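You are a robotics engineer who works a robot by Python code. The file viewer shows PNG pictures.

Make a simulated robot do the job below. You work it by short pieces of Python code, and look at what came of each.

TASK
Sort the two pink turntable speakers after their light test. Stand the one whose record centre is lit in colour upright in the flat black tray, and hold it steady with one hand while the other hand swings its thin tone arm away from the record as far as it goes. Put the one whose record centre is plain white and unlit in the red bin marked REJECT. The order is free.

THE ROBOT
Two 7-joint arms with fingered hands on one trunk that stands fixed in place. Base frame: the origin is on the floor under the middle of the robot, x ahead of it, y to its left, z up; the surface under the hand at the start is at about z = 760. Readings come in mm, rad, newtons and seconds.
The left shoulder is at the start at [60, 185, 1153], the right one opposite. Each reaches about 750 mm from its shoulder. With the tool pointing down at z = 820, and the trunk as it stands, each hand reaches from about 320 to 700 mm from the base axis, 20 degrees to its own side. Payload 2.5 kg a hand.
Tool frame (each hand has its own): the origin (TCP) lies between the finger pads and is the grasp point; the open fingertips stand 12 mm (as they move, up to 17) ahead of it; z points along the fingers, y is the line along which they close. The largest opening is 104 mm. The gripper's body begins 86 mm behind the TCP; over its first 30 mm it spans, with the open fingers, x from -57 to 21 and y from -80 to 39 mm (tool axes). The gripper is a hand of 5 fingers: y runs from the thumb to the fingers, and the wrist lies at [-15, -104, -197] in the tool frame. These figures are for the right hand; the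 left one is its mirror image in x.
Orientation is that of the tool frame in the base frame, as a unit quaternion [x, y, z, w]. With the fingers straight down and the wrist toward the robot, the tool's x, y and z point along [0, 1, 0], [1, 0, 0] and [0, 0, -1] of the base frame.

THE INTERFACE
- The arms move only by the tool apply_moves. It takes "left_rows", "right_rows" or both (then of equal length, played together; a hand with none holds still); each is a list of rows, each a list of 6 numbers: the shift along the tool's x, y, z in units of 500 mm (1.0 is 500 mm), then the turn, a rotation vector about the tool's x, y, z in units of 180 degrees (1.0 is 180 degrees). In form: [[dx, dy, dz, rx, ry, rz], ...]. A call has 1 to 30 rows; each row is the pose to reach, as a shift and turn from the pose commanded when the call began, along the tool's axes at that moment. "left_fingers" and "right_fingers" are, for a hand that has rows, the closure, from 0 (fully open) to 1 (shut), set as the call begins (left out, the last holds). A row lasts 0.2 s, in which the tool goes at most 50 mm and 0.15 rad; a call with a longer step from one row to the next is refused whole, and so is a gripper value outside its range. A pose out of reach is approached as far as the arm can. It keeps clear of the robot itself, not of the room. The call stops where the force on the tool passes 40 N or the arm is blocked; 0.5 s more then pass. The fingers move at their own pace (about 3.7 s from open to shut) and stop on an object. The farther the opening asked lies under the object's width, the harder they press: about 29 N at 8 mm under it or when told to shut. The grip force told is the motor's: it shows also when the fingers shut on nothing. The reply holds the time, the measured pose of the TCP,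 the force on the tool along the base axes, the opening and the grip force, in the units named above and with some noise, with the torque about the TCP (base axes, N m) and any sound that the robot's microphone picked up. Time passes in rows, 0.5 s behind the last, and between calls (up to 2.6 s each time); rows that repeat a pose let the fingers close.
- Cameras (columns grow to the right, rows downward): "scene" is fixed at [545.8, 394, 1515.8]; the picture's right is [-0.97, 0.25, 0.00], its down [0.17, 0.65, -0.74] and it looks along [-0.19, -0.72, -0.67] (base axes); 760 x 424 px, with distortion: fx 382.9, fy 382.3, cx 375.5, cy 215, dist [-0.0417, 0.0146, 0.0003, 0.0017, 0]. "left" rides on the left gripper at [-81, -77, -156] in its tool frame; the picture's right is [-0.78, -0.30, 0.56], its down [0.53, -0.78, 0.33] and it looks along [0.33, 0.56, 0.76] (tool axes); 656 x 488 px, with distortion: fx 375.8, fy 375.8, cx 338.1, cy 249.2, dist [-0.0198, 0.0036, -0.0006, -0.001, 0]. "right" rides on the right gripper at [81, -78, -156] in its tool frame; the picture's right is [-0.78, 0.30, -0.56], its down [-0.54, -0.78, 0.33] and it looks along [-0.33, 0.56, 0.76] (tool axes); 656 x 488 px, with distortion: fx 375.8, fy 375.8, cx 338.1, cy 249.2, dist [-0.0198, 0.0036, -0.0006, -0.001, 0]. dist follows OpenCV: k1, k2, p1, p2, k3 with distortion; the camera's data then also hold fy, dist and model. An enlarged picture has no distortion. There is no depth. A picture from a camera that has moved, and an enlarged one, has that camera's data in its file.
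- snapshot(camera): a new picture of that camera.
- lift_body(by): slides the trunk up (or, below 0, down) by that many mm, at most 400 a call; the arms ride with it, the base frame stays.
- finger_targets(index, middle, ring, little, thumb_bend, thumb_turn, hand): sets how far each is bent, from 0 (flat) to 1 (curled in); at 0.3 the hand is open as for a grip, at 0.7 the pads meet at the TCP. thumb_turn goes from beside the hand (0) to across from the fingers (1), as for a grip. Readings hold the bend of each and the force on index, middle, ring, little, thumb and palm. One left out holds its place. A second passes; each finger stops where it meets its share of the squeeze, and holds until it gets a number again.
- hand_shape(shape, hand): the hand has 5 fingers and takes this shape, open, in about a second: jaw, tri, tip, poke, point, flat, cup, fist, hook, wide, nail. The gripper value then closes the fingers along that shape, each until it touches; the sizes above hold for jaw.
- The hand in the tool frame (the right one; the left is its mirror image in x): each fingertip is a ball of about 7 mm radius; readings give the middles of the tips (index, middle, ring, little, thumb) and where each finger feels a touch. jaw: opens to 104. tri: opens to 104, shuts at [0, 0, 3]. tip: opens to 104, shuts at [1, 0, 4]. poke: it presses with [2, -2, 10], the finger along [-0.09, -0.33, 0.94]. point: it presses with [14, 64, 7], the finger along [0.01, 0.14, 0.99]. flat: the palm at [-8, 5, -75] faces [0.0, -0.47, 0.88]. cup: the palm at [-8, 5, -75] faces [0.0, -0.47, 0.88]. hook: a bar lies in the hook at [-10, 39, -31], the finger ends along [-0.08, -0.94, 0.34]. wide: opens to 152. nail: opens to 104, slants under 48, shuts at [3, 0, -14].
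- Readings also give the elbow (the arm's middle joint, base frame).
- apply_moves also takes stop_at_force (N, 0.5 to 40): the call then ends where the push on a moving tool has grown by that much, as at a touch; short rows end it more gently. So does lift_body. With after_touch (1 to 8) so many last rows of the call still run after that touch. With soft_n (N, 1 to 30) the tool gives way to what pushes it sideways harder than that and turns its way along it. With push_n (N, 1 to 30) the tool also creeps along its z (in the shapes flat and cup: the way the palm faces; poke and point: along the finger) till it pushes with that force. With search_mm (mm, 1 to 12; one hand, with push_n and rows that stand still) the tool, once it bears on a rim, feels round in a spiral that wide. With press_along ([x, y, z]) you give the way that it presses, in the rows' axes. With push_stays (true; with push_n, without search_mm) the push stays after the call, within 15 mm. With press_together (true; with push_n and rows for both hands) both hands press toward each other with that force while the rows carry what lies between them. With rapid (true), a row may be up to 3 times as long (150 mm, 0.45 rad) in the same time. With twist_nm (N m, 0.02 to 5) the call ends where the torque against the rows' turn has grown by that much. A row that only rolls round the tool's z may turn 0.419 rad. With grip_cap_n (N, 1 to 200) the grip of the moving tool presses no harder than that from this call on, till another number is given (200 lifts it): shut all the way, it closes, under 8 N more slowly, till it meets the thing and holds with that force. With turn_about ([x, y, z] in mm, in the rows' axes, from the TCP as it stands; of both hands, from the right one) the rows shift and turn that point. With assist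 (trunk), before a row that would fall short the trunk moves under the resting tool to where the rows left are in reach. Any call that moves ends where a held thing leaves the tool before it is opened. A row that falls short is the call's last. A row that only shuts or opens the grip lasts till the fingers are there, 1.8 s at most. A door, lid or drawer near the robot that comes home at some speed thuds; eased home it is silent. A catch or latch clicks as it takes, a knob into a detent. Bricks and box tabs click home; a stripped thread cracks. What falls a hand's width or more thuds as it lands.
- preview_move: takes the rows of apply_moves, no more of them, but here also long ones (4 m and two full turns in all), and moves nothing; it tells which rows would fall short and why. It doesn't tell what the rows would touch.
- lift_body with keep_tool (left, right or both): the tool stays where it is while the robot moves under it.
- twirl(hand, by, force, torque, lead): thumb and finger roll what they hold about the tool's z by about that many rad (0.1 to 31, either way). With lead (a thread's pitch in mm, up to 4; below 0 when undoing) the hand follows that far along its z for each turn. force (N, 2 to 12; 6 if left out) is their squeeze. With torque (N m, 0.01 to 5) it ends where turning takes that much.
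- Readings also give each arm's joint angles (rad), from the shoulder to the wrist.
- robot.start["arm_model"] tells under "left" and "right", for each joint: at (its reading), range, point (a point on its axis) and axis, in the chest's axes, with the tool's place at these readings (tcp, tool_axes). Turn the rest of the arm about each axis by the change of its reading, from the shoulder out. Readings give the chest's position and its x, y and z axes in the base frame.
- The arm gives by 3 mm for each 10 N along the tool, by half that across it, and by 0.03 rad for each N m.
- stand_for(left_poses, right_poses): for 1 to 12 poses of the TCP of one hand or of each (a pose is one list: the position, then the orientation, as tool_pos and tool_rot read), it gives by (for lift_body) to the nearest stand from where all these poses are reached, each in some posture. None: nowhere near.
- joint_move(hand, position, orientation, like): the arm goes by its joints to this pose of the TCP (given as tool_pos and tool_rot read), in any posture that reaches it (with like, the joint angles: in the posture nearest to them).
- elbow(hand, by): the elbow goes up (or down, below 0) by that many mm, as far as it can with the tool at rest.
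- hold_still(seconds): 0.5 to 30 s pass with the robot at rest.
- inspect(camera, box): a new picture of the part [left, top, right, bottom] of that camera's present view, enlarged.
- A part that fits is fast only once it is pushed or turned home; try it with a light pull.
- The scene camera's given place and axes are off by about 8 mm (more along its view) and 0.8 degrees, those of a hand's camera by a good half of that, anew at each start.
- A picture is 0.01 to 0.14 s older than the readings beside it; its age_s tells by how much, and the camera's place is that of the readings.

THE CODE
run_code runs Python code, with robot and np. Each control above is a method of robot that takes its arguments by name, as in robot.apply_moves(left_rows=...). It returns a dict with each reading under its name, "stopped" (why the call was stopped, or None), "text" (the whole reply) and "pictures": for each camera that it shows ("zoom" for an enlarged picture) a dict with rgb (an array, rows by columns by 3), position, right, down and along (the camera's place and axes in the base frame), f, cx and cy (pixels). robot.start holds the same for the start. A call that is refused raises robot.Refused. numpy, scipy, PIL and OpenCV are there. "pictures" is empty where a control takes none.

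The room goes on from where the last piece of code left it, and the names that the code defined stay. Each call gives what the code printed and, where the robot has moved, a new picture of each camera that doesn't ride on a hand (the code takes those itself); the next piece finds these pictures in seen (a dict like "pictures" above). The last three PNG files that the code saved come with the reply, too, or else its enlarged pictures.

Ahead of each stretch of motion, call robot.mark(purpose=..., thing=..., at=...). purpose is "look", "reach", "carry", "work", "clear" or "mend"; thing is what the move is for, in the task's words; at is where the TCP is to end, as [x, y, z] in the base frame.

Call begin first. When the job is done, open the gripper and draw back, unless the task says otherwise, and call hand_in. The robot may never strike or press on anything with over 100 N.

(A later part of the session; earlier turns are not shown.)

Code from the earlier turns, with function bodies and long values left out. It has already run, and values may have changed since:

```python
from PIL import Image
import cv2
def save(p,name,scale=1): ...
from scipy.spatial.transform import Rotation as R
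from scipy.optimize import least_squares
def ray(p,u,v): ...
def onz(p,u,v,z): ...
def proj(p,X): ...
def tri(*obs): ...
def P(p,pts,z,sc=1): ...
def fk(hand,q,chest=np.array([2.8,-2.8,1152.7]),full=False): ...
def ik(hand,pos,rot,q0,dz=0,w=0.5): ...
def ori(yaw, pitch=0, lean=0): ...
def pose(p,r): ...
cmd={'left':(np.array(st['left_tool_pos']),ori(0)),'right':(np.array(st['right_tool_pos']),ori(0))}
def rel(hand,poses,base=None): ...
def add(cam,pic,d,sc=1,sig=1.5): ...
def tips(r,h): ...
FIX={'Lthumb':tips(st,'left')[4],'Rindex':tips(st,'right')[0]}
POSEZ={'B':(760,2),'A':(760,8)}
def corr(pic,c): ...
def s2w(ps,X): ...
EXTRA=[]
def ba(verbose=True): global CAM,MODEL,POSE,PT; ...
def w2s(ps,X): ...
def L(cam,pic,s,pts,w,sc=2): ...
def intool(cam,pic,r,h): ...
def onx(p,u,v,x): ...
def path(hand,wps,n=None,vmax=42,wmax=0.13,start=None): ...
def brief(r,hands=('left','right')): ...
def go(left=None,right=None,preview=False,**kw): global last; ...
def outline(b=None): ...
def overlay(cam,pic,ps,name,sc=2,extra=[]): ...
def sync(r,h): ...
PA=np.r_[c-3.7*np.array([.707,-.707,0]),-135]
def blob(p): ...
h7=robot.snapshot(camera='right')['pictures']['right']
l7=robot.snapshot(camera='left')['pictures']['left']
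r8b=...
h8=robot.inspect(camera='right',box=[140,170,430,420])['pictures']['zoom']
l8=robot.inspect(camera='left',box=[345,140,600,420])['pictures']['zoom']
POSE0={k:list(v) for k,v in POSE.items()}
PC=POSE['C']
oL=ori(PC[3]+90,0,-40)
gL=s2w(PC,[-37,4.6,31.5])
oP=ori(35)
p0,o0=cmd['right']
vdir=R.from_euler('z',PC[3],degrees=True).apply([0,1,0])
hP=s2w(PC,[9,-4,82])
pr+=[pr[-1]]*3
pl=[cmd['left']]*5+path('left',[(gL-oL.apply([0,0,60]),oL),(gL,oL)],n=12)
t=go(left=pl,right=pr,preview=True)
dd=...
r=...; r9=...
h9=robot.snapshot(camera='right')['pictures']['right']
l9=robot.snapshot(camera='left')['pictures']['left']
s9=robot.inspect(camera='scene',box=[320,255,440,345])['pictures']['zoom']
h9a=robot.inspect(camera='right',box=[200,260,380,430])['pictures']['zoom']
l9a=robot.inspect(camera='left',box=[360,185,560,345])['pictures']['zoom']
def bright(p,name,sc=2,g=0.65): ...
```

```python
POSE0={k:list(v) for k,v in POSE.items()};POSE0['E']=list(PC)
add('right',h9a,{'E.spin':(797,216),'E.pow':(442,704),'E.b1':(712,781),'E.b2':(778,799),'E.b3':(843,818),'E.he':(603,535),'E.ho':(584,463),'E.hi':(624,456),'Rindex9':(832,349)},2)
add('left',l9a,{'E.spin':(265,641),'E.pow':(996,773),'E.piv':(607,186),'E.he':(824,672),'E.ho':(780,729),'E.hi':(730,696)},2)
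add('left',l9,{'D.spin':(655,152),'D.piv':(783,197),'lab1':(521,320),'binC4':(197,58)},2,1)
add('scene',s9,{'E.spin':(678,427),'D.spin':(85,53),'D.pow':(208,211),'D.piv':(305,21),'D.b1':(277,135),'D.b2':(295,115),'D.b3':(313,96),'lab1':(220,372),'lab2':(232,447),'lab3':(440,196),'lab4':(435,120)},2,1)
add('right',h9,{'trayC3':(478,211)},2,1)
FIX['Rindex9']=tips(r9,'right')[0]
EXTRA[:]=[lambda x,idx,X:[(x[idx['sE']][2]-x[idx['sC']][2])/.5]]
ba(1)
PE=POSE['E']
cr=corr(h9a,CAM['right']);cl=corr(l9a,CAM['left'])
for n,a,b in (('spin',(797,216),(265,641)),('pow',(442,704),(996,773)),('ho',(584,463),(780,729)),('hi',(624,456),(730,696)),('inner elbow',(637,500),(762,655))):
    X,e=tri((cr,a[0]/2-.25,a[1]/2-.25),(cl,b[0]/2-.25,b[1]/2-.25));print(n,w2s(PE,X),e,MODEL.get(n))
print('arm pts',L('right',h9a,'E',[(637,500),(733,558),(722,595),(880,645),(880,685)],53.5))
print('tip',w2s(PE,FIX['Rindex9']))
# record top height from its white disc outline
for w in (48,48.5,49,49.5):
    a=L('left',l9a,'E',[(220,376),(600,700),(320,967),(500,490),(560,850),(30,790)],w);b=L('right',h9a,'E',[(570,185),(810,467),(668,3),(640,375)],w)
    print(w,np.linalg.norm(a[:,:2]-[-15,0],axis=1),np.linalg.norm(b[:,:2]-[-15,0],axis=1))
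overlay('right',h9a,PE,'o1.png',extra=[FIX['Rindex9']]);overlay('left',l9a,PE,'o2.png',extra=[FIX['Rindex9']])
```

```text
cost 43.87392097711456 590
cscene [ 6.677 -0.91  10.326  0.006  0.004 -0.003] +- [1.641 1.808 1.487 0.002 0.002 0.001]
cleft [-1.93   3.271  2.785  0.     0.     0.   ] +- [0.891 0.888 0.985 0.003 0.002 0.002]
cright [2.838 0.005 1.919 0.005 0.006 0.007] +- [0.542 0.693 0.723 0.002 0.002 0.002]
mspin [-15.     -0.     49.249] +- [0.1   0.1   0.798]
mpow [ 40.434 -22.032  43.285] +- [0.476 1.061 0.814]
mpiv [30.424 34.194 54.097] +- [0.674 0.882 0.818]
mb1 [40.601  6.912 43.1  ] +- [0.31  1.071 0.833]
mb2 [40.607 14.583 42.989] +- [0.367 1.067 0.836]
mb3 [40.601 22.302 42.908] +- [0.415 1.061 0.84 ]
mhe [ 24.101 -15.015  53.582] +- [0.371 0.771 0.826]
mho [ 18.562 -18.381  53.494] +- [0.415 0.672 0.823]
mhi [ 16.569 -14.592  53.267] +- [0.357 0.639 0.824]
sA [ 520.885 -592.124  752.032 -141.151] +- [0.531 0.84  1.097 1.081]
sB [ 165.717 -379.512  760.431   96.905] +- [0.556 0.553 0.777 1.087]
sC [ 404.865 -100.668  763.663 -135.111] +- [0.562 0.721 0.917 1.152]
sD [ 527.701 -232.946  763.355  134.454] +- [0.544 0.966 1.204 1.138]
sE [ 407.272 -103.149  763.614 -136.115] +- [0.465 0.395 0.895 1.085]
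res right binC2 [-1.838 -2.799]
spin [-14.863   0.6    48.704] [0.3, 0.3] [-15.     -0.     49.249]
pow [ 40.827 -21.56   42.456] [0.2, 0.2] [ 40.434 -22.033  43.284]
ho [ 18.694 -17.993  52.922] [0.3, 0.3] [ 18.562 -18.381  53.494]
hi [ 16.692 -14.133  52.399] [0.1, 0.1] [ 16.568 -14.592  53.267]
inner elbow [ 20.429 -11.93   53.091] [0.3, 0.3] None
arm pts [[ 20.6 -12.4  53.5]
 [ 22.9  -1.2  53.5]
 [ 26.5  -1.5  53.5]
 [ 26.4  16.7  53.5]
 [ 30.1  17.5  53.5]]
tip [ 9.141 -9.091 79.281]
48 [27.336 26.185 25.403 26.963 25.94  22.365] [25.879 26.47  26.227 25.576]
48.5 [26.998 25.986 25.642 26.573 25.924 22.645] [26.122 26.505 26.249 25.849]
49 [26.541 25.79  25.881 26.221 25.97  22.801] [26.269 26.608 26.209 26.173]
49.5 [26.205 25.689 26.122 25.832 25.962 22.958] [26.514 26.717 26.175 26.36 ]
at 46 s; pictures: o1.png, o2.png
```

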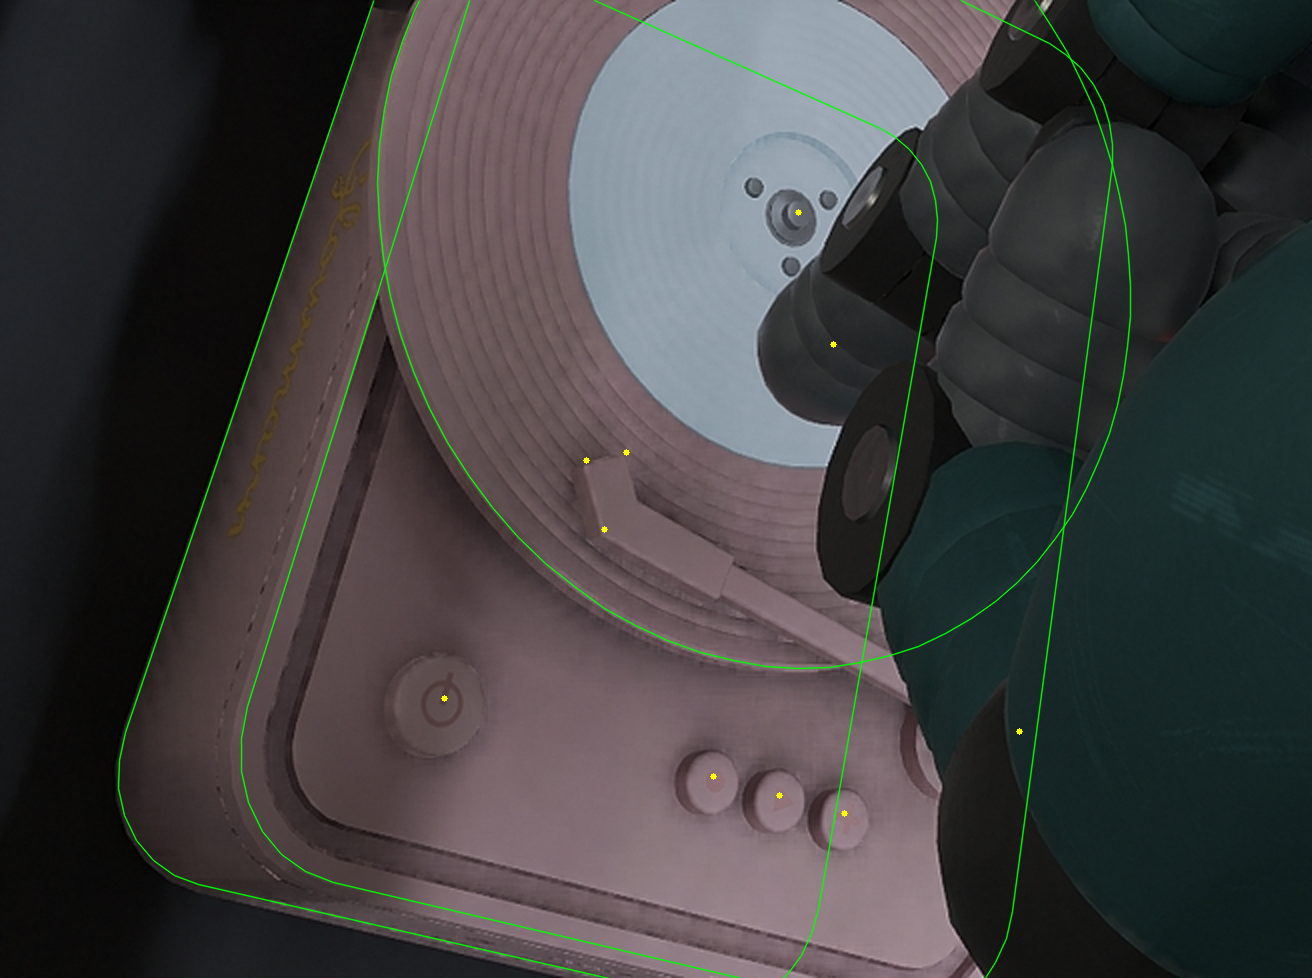

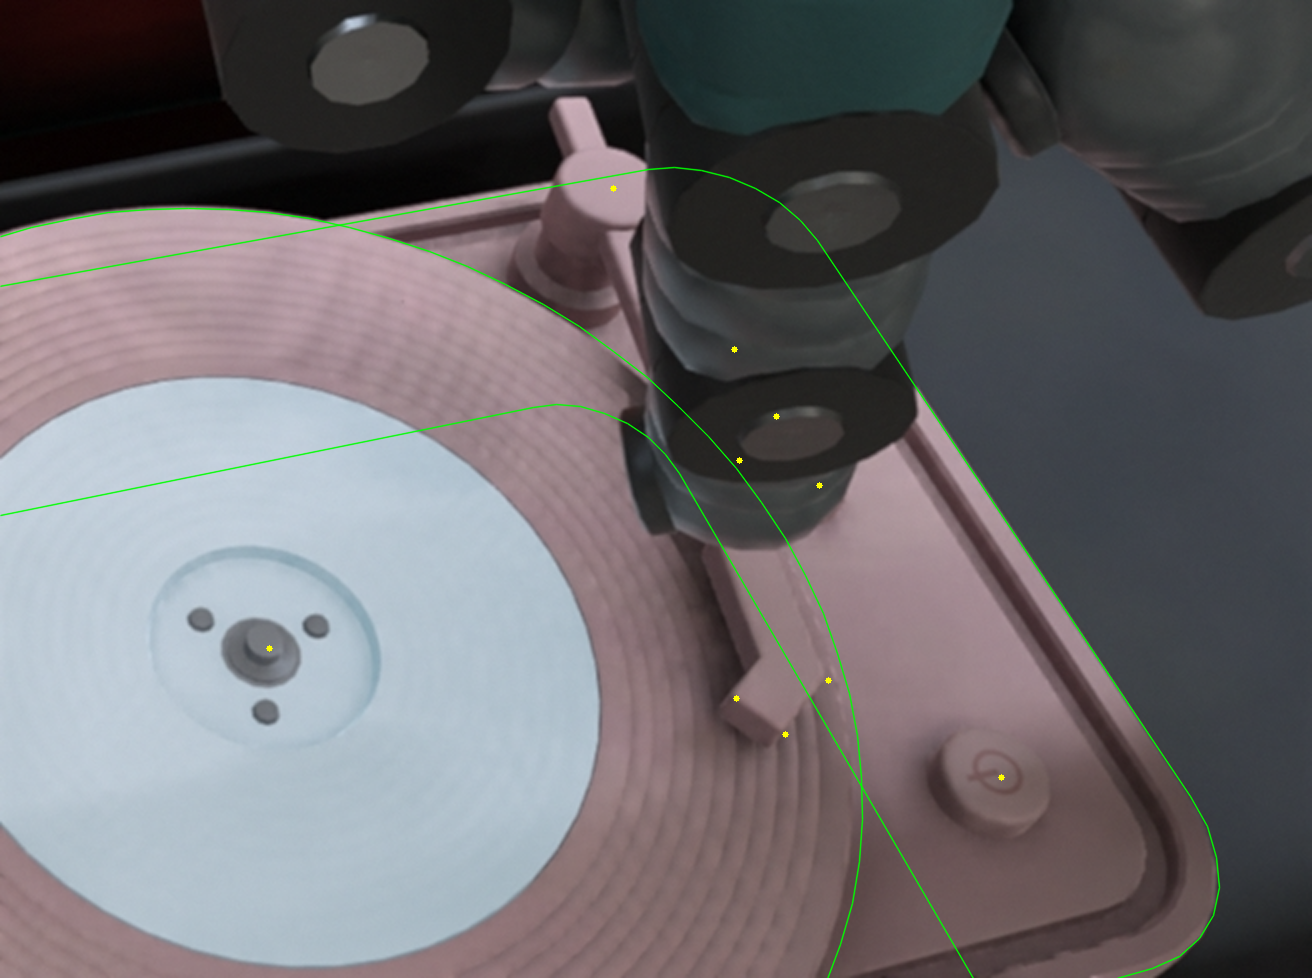

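```python
piv=MODEL['piv'][:2]+[0.1,0.4]
def ball(th,h,rad=41,off=8):
    t=np.radians(th);return np.r_[piv+rad*np.array([np.sin(t),-np.cos(t)])-off*np.array([np.cos(t),np.sin(t)]),h]
tipT=np.array([1.9,0.2,3.1])
def tcp(b): return s2w(PE,b)-oP.apply(tipT)
sync(r9,'right')
b0=ball(-15,56.5);print(b0)
robot.mark(purpose='reach',thing='thin tone arm of the lit speaker',at=list(map(float,tcp(b0))))
r=go(right=path('right',[(tcp(b0+[0,0,10]),oP),(tcp(b0),oP)],n=7),stop_at_force=2);r10=r
print(w2s(PE,tips(r,'right')[0]),r['right_fingertips'][0],r.get('right_touch'),r['left_finger forces'])
h10=robot.inspect(camera='right',box=[220,250,400,420])['pictures']['zoom'];bright(h10,'h10.png')
l10=robot.inspect(camera='left',box=[360,185,560,345])['pictures']['zoom'];bright(l10,'l10.png',g=.8)
```

```text
[12.185 -2.938 56.5  ]
t 48.3 stopped None chest [4.9, -1.1, 1153.3] []
  right [397.8, -112.3, 824.0] rot err [-0.2 -0.  -0.2] F [-0.4, -0.4, 0.4] T [-0.03, 0.0, 0.03] gap 0.0 grip 0.0 [0.0, 0.0, 0.0, 0.0, 0.0, 0.0] q [0.176, 0.515, -0.36, 2.136, 0.602, -1.395, 0.014] elbow [122.7, -315.8, 920.8]
[12.677 -1.808 57.281] [1.9, 0.2, 3.1] None [8.3, 3.0, 0.1, 0.0, 11.3, 0.0]
at 48 s; pictures: scene, h10.png, l10.png
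```

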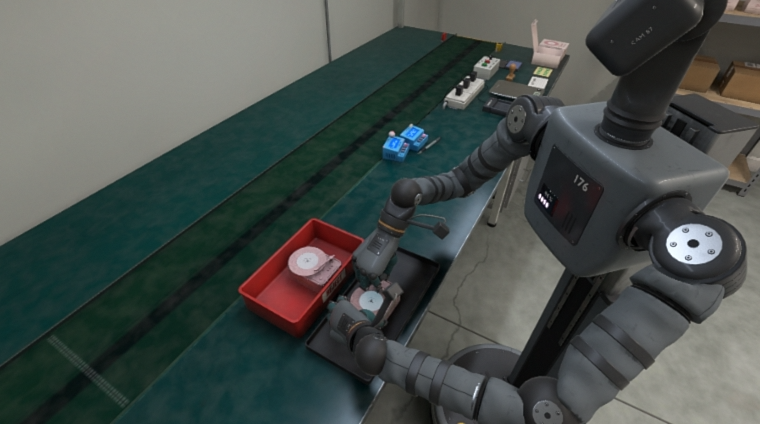

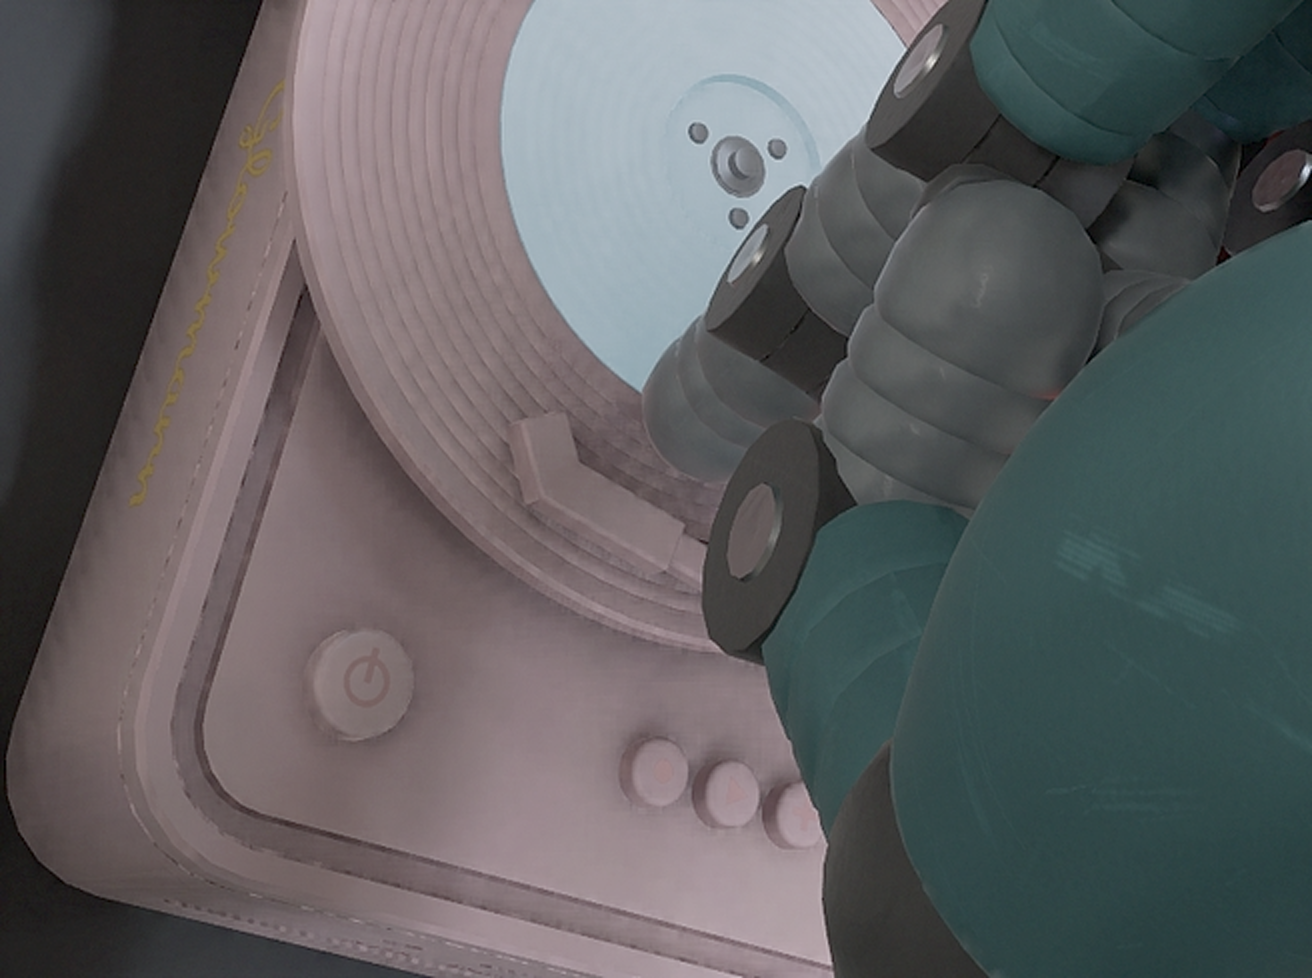

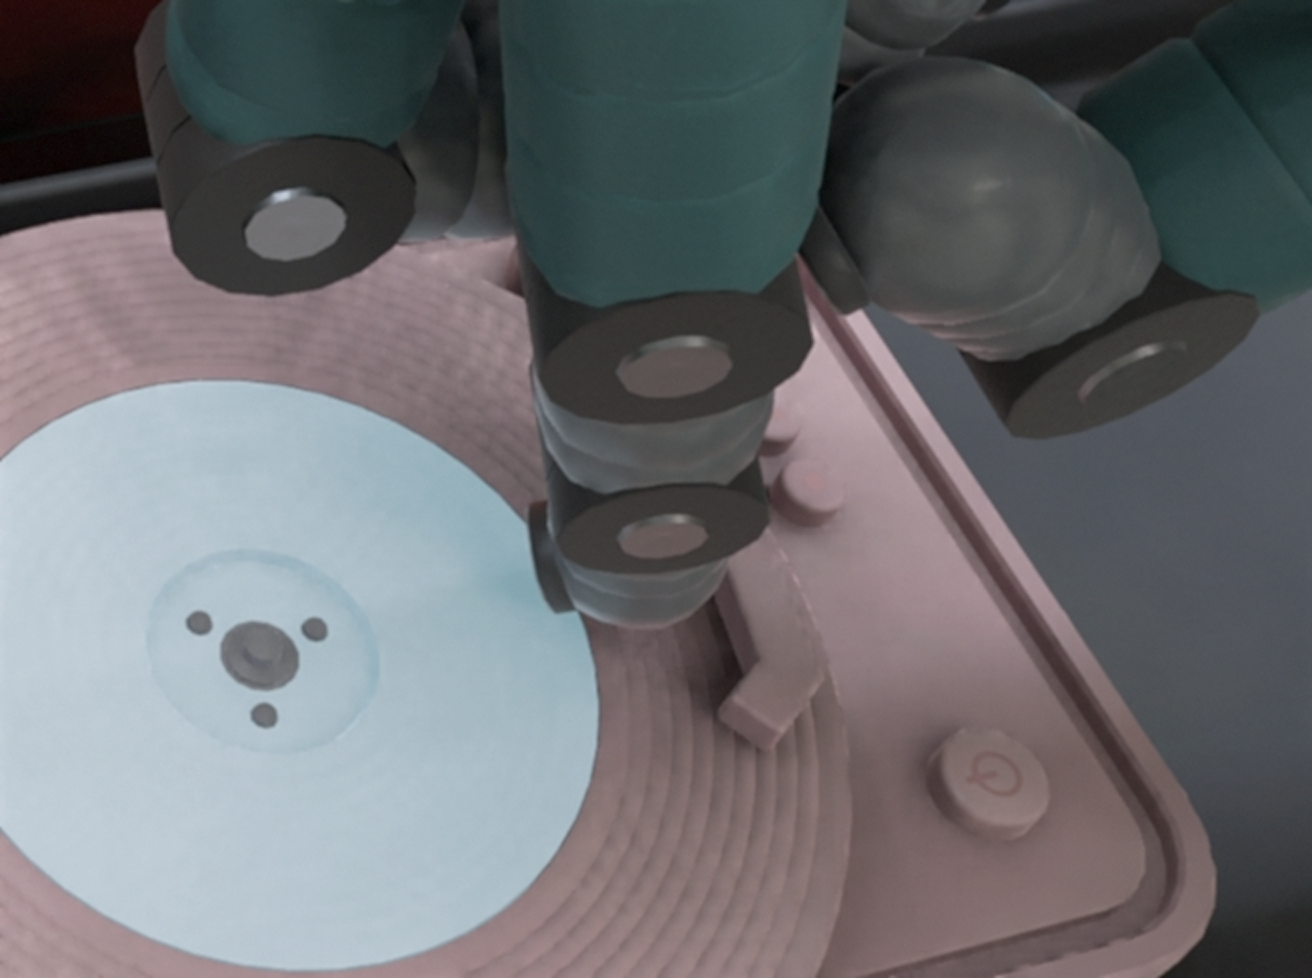

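```python
sync(r10,'right')
def hh(th): return float(np.interp(th,[-15,-11,18,26],[57.0,56.2,56.2,54.3]))
ths=-14.5+1.8*np.arange(1,31)
pa=[(tcp(ball(t,hh(t))),oP) for t in ths]
robot.mark(purpose='work',thing='thin tone arm, swung away from the record',at=list(map(float,pa[-1][0])))
r=go(right=pa,stop_at_force=2);r11=r
print(w2s(PE,tips(r,'right')[0]),r['right_fingertips'][0],r.get('right_touch'),r['left_finger forces'],r['left_ft_force'])
print([l for l in r['text'].split('\n') if not l.startswith(('left_','right_','chest'))])
h11=robot.inspect(camera='right',box=[200,220,400,420])['pictures']['zoom'];bright(h11,'h11.png')
l11=robot.inspect(camera='left',box=[360,170,620,370])['pictures']['zoom'];bright(l11,'l11.png',g=.8)
```

```text
t 50.3 stopped stopped in row 7 (right hand): the force on the tool changed by as much as was asked; the commanded pose now lies on the row's line, as far along as the tool got chest [4.7, -1.1, 1153.3] []
  right [391.3, -112.8, 823.6] rot err [0. 0. 0.] F [-0.3, 0.4, 2.6] T [0.0, 0.04, -0.01] gap 0.0 grip 0.1 [2.3, 0.0, 0.0, 0.0, 0.0, 0.1] q [0.148, 0.529, -0.349, 2.155, 0.613, -1.381, 0.01] elbow [114.0, -314.9, 922.1]
[17.708 -5.975 56.894] [1.9, 0.2, 3.1] [[4.7, 3.2, 10.8], None, None, None, None] [8.5, 2.9, 0.0, 0.0, 11.2, 0.1] [-0.5, -0.1, 0.5]
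['time: 50.3', "right joints allow a turn about the tool's z of: [1.571, -3.491]", 'trunk travel left (down, up): [-708.0, 142.0]', "stopped in row 7 (right hand): the force on the tool changed by as much as was asked; the commanded pose now lies on the row's line, as far along as the tool got"]
at 50 s; pictures: scene, h11.png, l11.png
```

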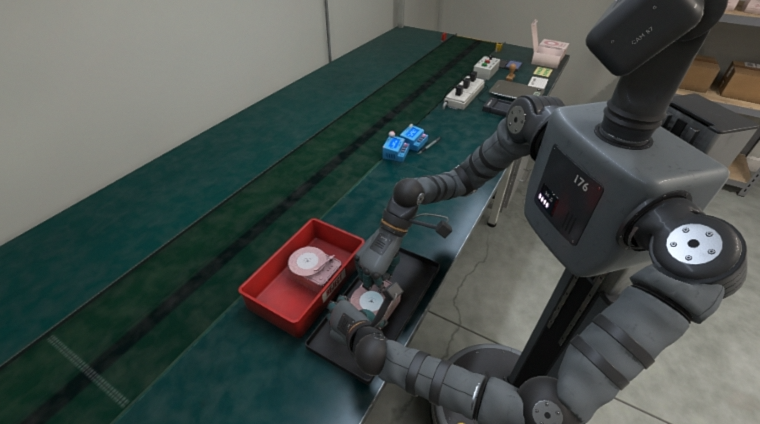

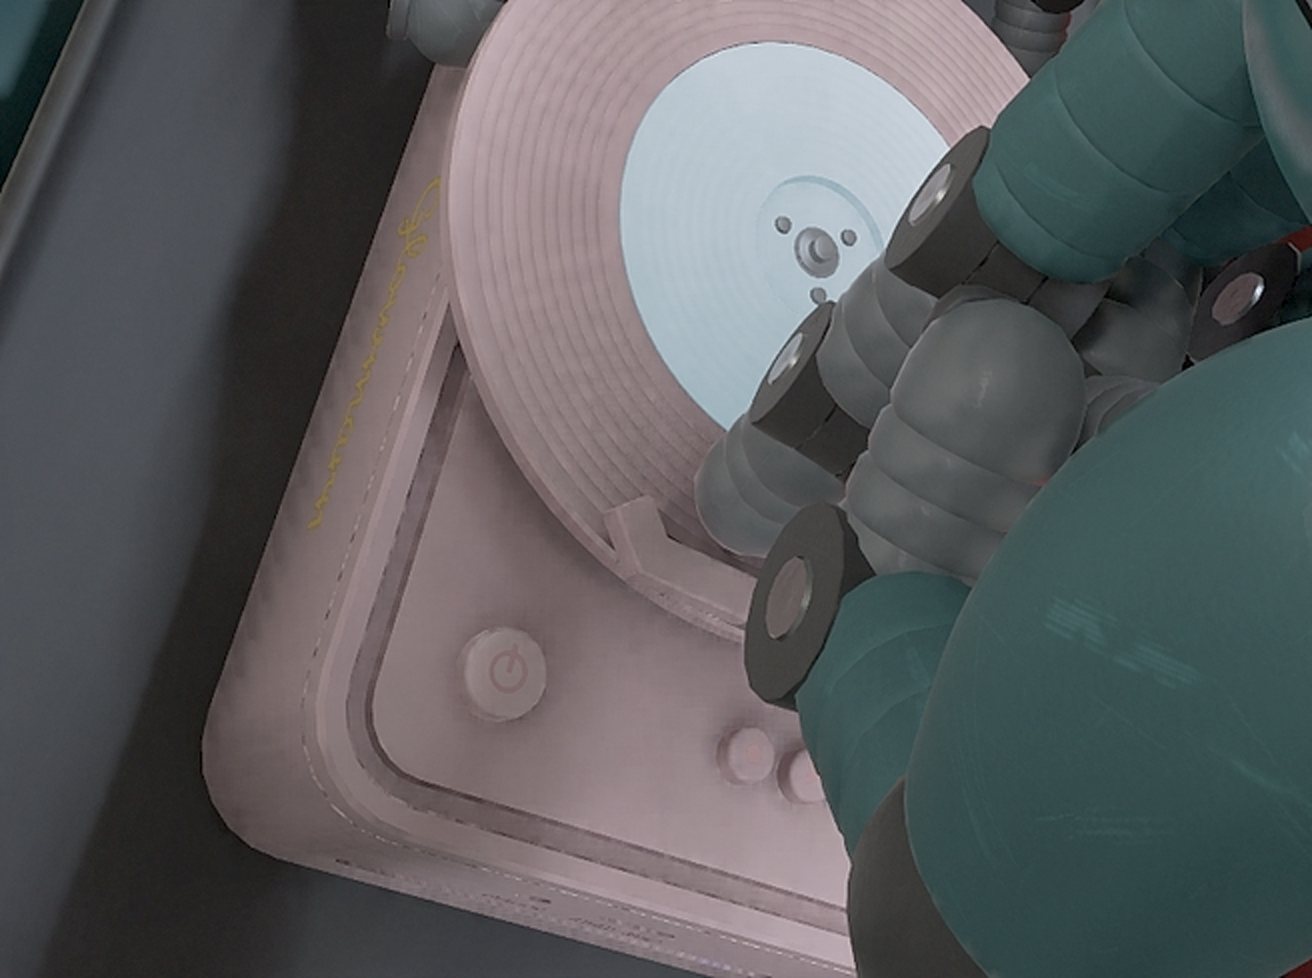

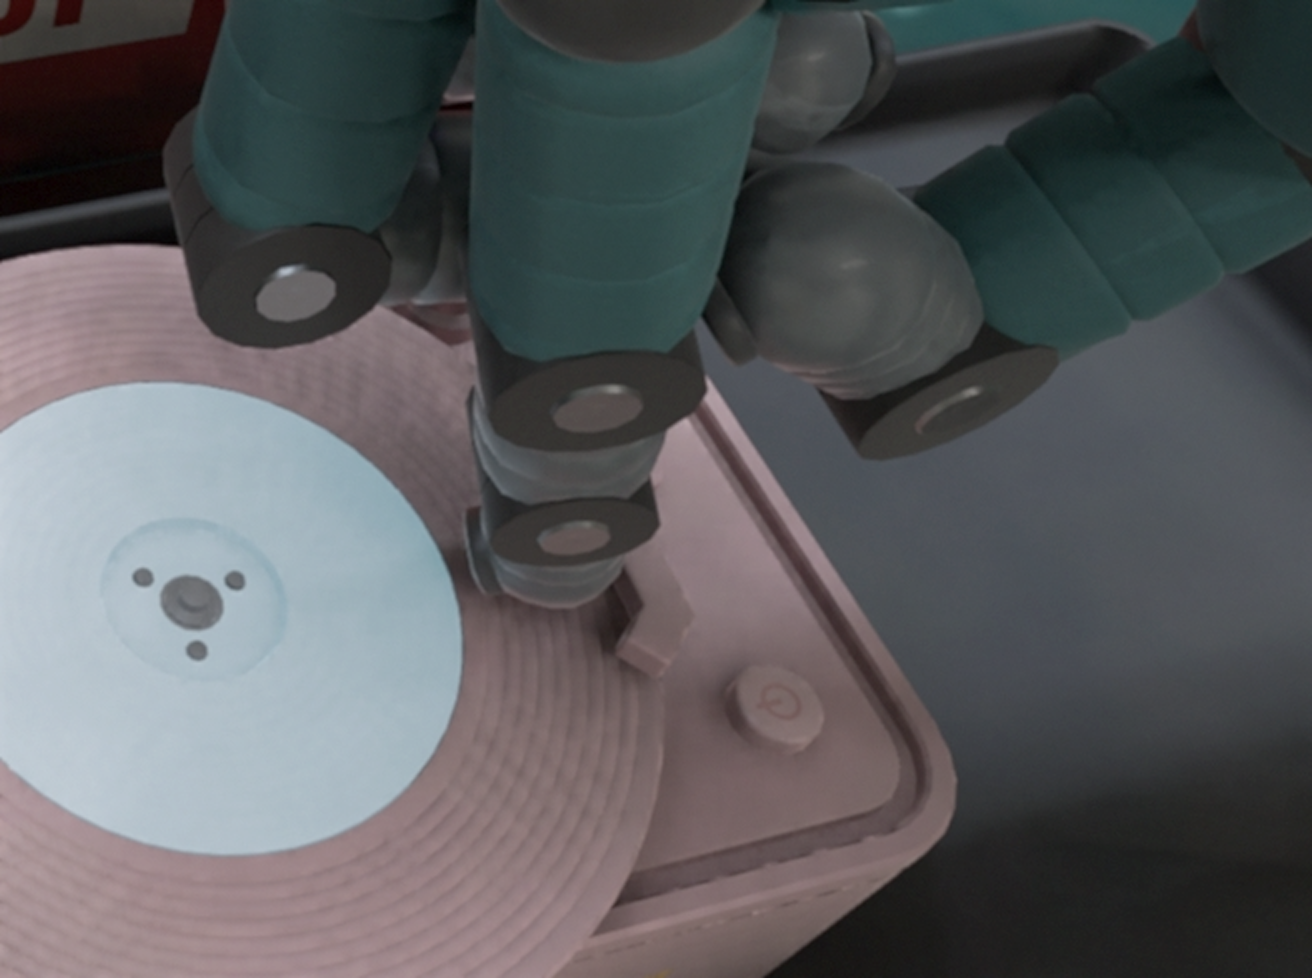

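```python
def armang(cam,pic,he,ps='E'):
    q=L(cam,pic,ps,[he],53.3)[0];d=q[:2]-MODEL['piv'][:2];d0=MODEL['he'][:2]-MODEL['piv'][:2]
    return np.degrees(np.arctan2(d[1],d[0])-np.arctan2(d0[1],d0[0])),q
print(armang('left',l11,(693,615)),armang('right',h11,(642,568)),armang('left',l10,(824,673)))
sync(r11,'right')
def hh(th): return float(np.interp(th,[-7,22,30],[57.9,57.9,55.3]))
ths=-7+1.8*np.arange(0,30)
pa=[(tcp(ball(t,hh(t))),oP) for t in ths]
robot.mark(purpose='work',thing='thin tone arm, swung away from the record',at=list(map(float,pa[-1][0])))
r=go(right=pa,stop_at_force=2);r12=r
print(w2s(PE,tips(r,'right')[0]),r['right_fingertips'][0],r.get('right_touch'),r['left_finger forces'],r['left_ft_force'])
print([l for l in r['text'].split('\n') if not l.startswith(('left_','right_','chest'))])
h12=robot.inspect(camera='right',box=[200,220,400,420])['pictures']['zoom'];bright(h12,'h12.png')
l12=robot.inspect(camera='left',box=[360,170,620,370])['pictures']['zoom'];bright(l12,'l12.png',g=.8)
```

```text
(np.float64(6.153290279096415), array([ 29.4, -16. ,  53.3])) (np.float64(6.492327774911723), array([ 29.7, -15.8,  53.3])) (np.float64(0.35729319387545494), array([ 24.5, -14.3,  53.3]))
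t 53.4 stopped stopped in row 13 (right hand): the force on the tool changed by as much as was asked; the commanded pose now lies on the row's line, as far along as the tool got chest [4.8, -1.2, 1153.3] []
  right [381.3, -119.4, 823.3] rot err [0. 0. 0.] F [1.2, 0.6, 1.9] T [-0.01, -0.03, -0.01] gap 0.0 grip 0.1 [2.0, 0.0, 0.0, 0.0, 0.0, 0.0] q [0.115, 0.555, -0.332, 2.192, 0.62, -1.384, 0.016] elbow [106.5, -321.4, 926.2]
[29.211 -8.095 57.384] [1.9, 0.5, 2.3] [[2.9, -0.8, 7.5], None, None, None, None] [8.4, 2.7, 0.0, 0.1, 11.5, 0.0] [-2.1, -1.0, 0.1]
['time: 53.4', "right joints allow a turn about the tool's z of: [1.571, -3.665]", 'trunk travel left (down, up): [-708.0, 142.0]', "stopped in row 13 (right hand): the force on the tool changed by as much as was asked; the commanded pose now lies on the row's line, as far along as the tool got"]
at 53 s; pictures: scene, h12.png, l12.png
```

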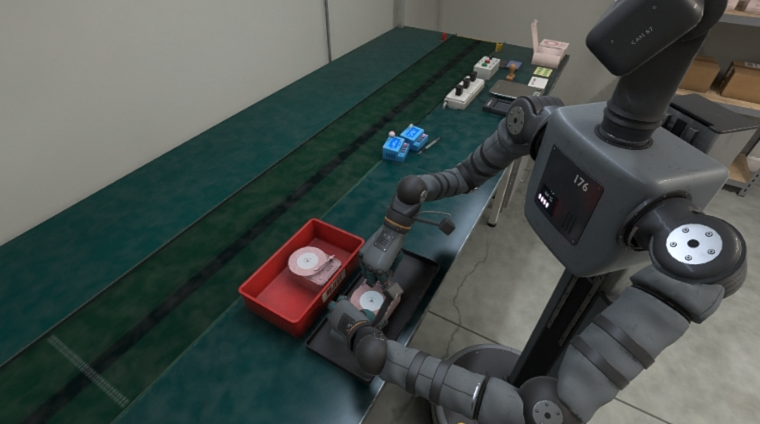

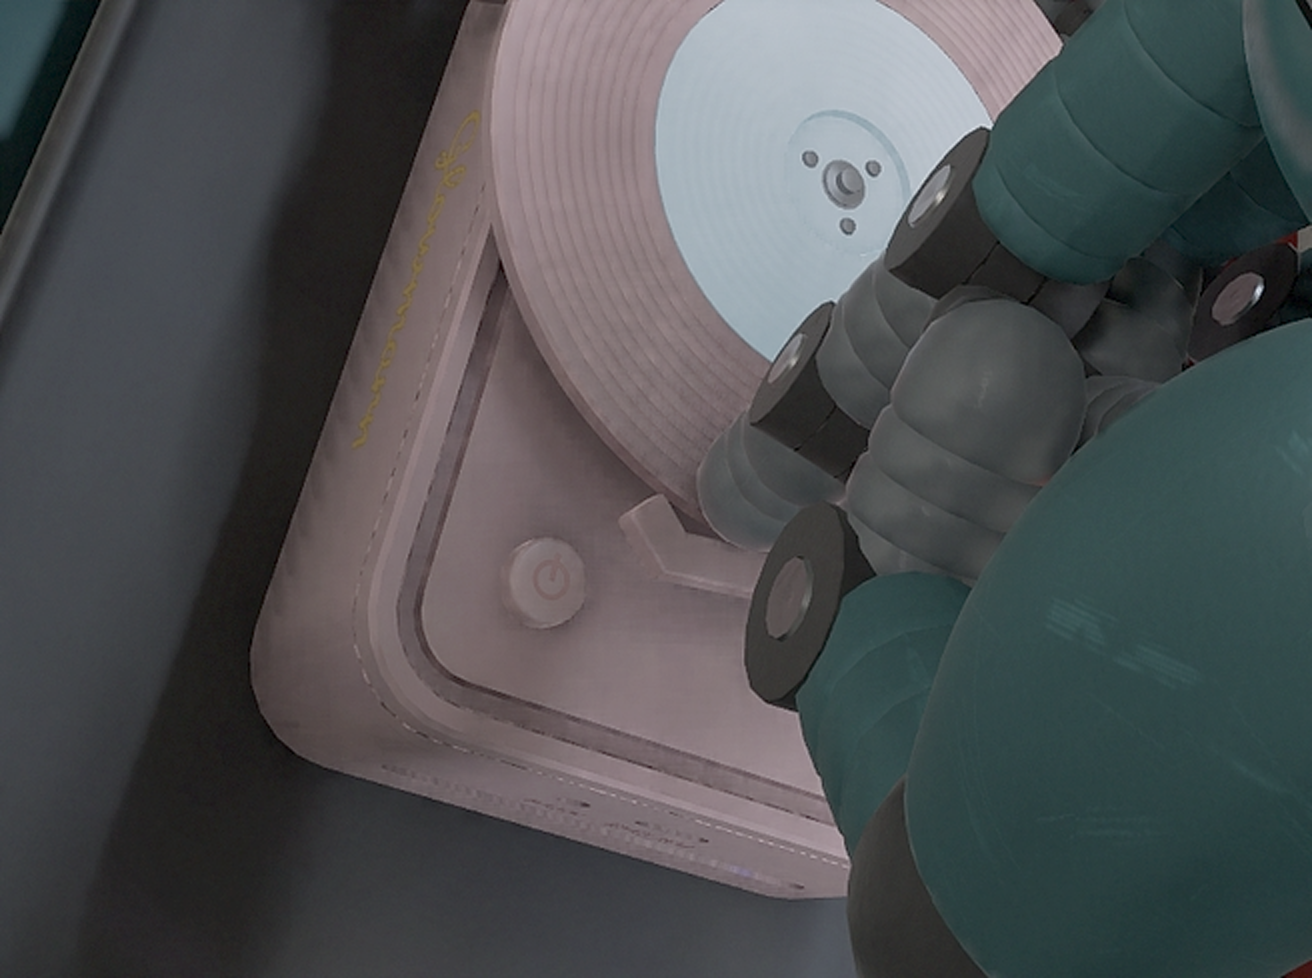

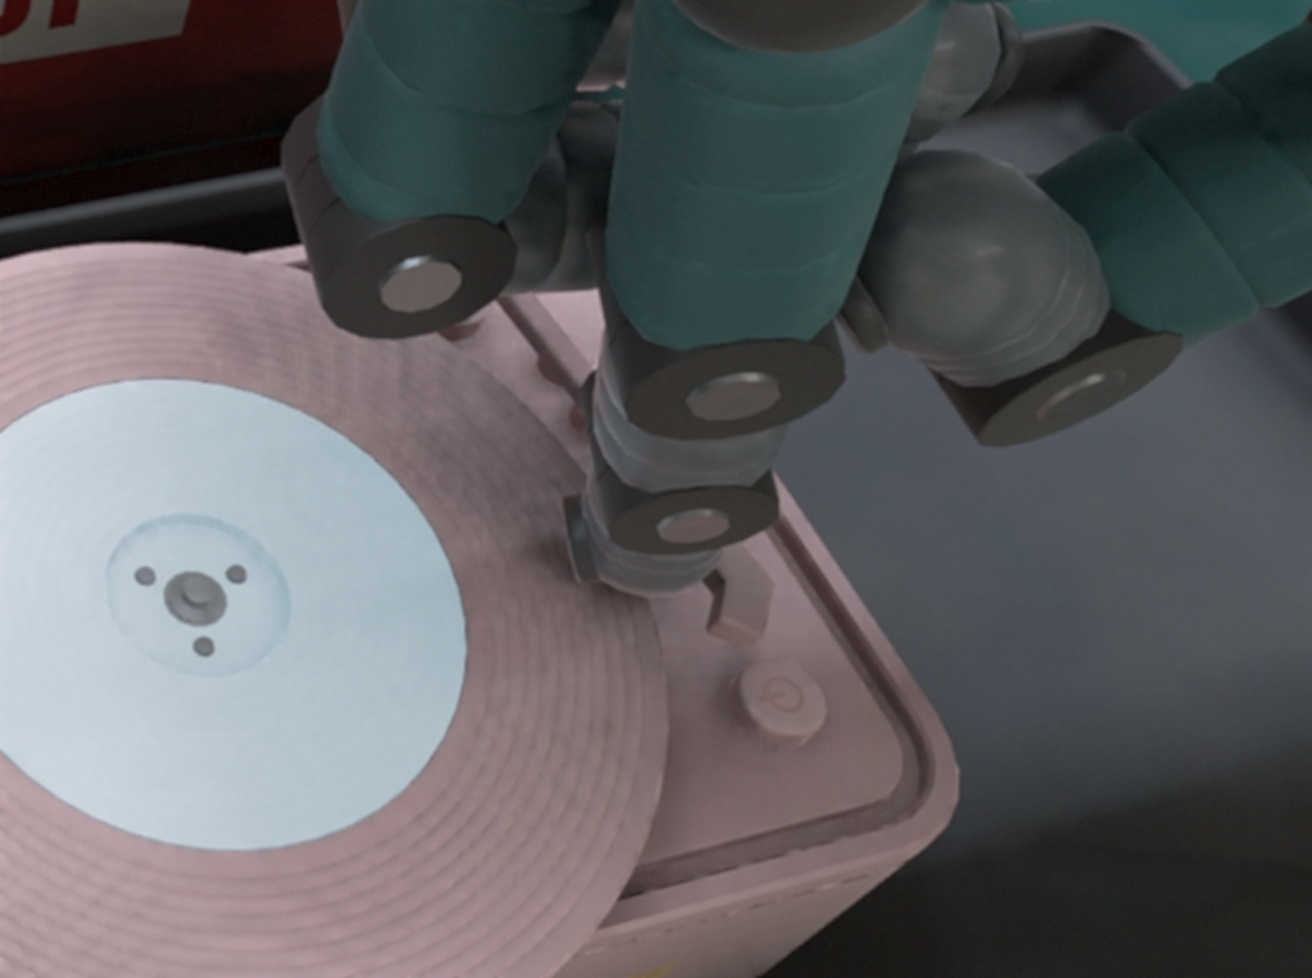

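```python
def fitpose(obs,p0):
    def f(x):
        out=[]
        for cam,pic,d in obs:
            q=corr(pic,CAM[cam])
            for n,(u,v) in d.items(): out.extend(proj(q,s2w(x,MODEL[n]))[0]-[u/2-.25,v/2-.25])
        return np.r_[out,(x[2]-p0[2])*3]
    return least_squares(f,p0).x
POSE['F']=fitpose([('right',h12,{'spin':(849,183),'pow':(550,579)}),('left',l12,{'spin':(198,592),'pow':(783,693)})],PE);print(POSE['F'],PE)
print(armang('left',l12,(773,583),'F'),armang('right',h12,(668,571),'F'))
r=robot.hold_still(seconds=0.6);print(r['right_mean force'],r['left_mean force'],r['right_finger forces'],r.get('right_touch'),r['right_fingertips'][0])
tp=np.array(r['right_tool_pos'])+R.from_quat(r['right_tool_rot']).apply(r['right_touch'][0]);print(w2s(POSE['F'],tp),w2s(POSE['F'],tips(r,'right')[0]))
print(L('right',h12,'F',[(686,531),(730,541),(745,586)],53.3))
r13=r
```

```text
[ 405.922 -102.749  763.465 -136.054] [ 407.272 -103.149  763.614 -136.115]
(np.float64(16.274755965593265), array([ 38.3, -15.8,  53.3])) (np.float64(17.073170636545818), array([ 38.5, -12.8,  53.3]))
[1.25, 0.54, 0.87] [-1.38, -0.69, -0.24] [1.5, 0.0, 0.0, 0.0, 0.1, 0.1] [[1.4, -3.7, 5.7], None, None, None, None] [1.9, 0.5, 2.3]
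[32.543 -7.121 54.151] [28.3   -6.977 57.533]
[[ 33.9 -11.7  53.3]
 [ 33.3  -6.5  53.3]
 [ 37.2  -3.7  53.3]]
at 54 s; pictures: scene
```

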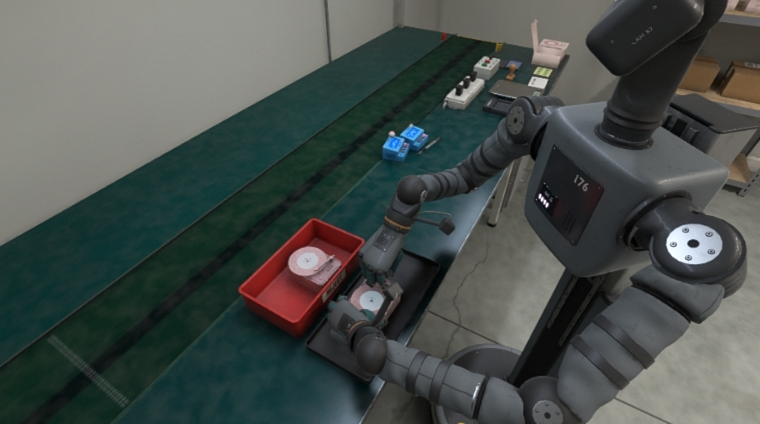

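```python
sync(r13,'right');p0,o0=cmd['right']
tdir=R.from_euler('z',PE[3]+8,degrees=True).apply([1,0,0])
pa=[(p0+tdir*d,o0) for d in (0.6,1.2,1.8,1.8,1.8)]
robot.mark(purpose='work',thing='thin tone arm, pressed lightly home against its stop',at=list(map(float,pa[-1][0])))
r=go(right=pa,stop_at_force=4);r14=r
print(r.get('right_mean force'),r['left_ft_force'],r['left_finger forces'],r.get('right_touch'),r['right_fingertips'][0],w2s(PE,tips(r,'right')[0]))
print([l for l in r['text'].split('\n') if not l.startswith(('left_','right_','chest'))])
h14=robot.inspect(camera='right',box=[200,220,400,420])['pictures']['zoom'];bright(h14,'h14.png')
l14=robot.inspect(camera='left',box=[360,170,620,370])['pictures']['zoom'];bright(l14,'l14.png',g=.8)
```

```text
t 55.1 stopped None chest [4.7, -1.0, 1153.3] []
  right [381.0, -121.9, 823.8] rot err [ 0.1 -0.1 -0.1] F [1.8, 1.7, 1.9] T [0.02, -0.04, -0.02] gap 0.0 grip 0.0 [2.8, 0.0, 0.1, 0.0, 0.0, 0.1] q [0.108, 0.56, -0.326, 2.201, 0.623, -1.384, 0.017] elbow [105.7, -319.5, 924.4]
[1.77, 1.95, 1.41] [-1.2, -1.9, 0.7] [8.3, 2.7, 0.1, 0.1, 11.1, 0.0] [[1.9, -1.9, 6.7], None, None, None, None] [1.9, 0.5, 2.3] [31.156 -6.503 57.887]
['time: 55.1', "right joints allow a turn about the tool's z of: [1.571, -3.665]", 'trunk travel left (down, up): [-708.0, 142.0]']
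at 55 s; pictures: scene, h14.png, l14.png
```

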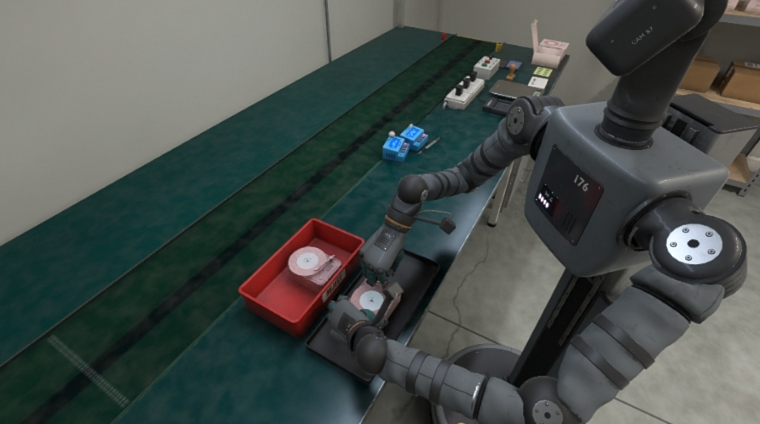

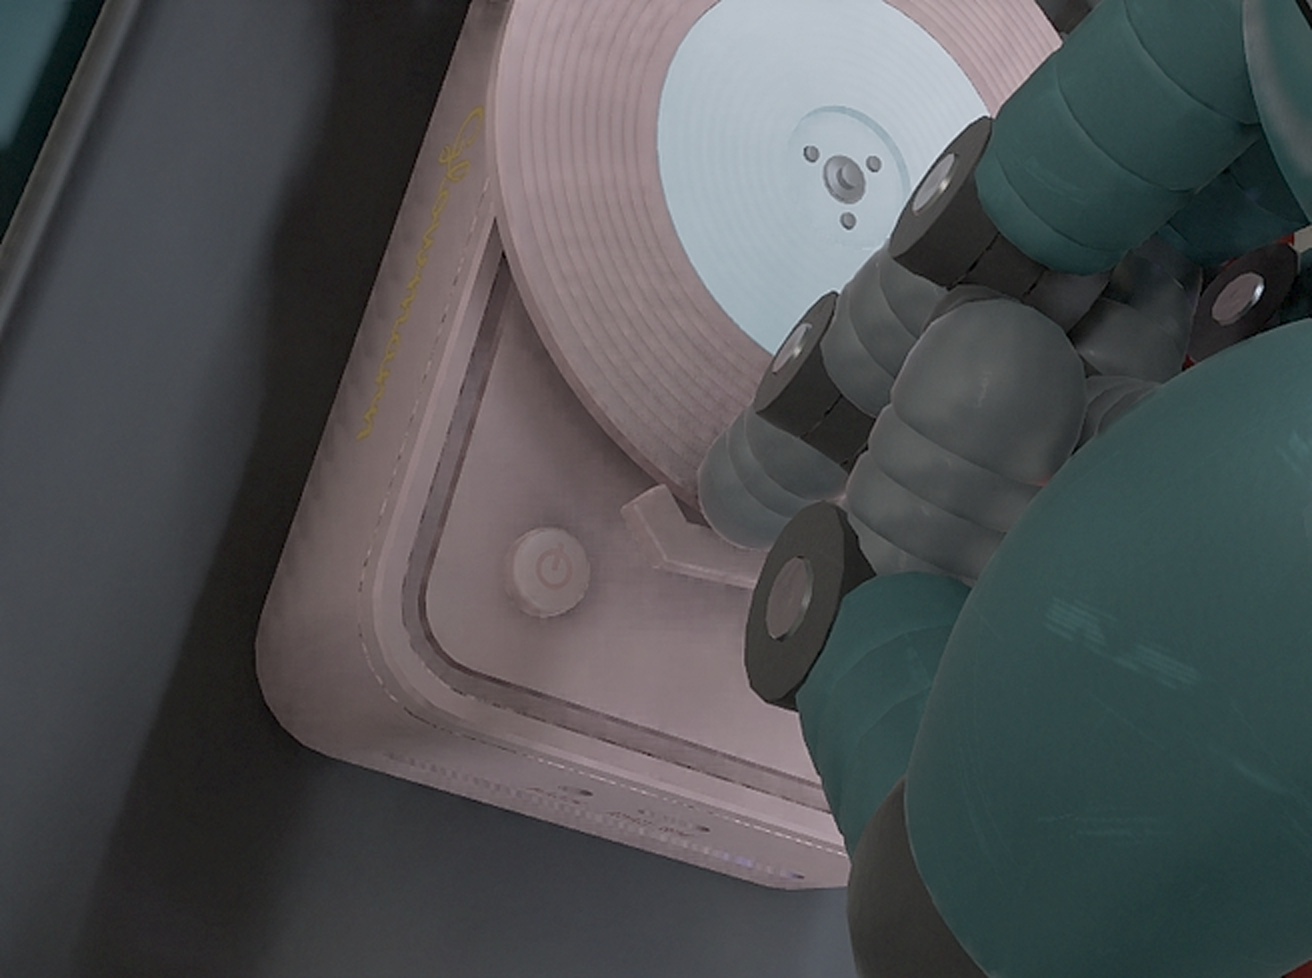

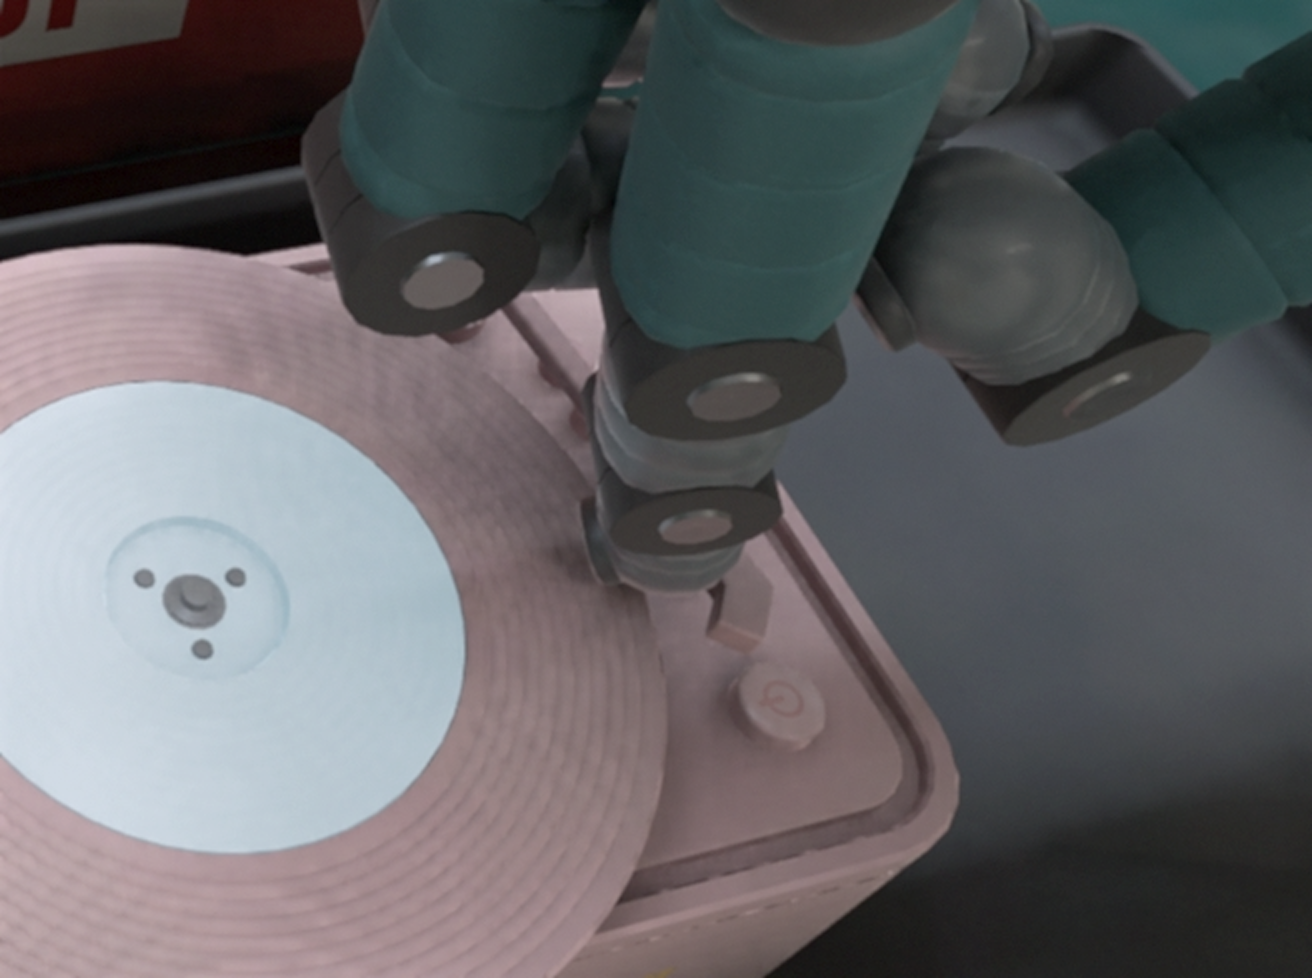

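```python
sync(r14,'right');p0,o0=cmd['right']
pend=p0+np.array([-45,-115,135])
pa=[(p0-tdir*1.5+[0,0,1],o0),(p0-tdir*3+[0,0,5],o0),(p0-tdir*3+[0,0,16],o0)]
pa+=path('right',[(p0+[-4,-10,55],o0),(pend,ori(25))],n=8,start=pa[-1])
t=go(right=pa,preview=True)
if 'every row' in t:
    robot.mark(purpose='clear',thing='thin tone arm',at=list(map(float,pend)))
    r=go(right=pa);r15=r;print(r['left_finger forces'],r['left_ft_force'])
l15=robot.inspect(camera='left',box=[360,170,620,370])['pictures']['zoom'];bright(l15,'l15.png',g=.8)
```

```text
every row is in reach
right fingertips at the last pose, as now bent (base frame): [[335.0, -234.0, 956.0], [335.0, -246.0, 1006.0], [339.0, -262.0, 1014.0], [342.0, -274.0, 1021.0], [330.0, -232.0, 1000.0]]
t 57.7 stopped None chest [4.3, -1.3, 1153.9] []
  right [334.6, -236.7, 958.6] rot err [-0.1 -0.2  0.2] F [-0.7, -0.6, -0.1] T [0.01, 0.0, -0.01] gap 0.0 grip 0.0 [0.0, 0.0, 0.0, 0.0, 0.0, 0.0] q [0.037, 0.846, 0.363, 2.466, 1.171, -1.714, 0.157] elbow [87.9, -393.6, 982.8]
[8.3, 2.9, 0.0, 0.0, 11.0, 0.1] [0.0, -0.6, -0.1]
at 58 s; pictures: scene, l15.png
```

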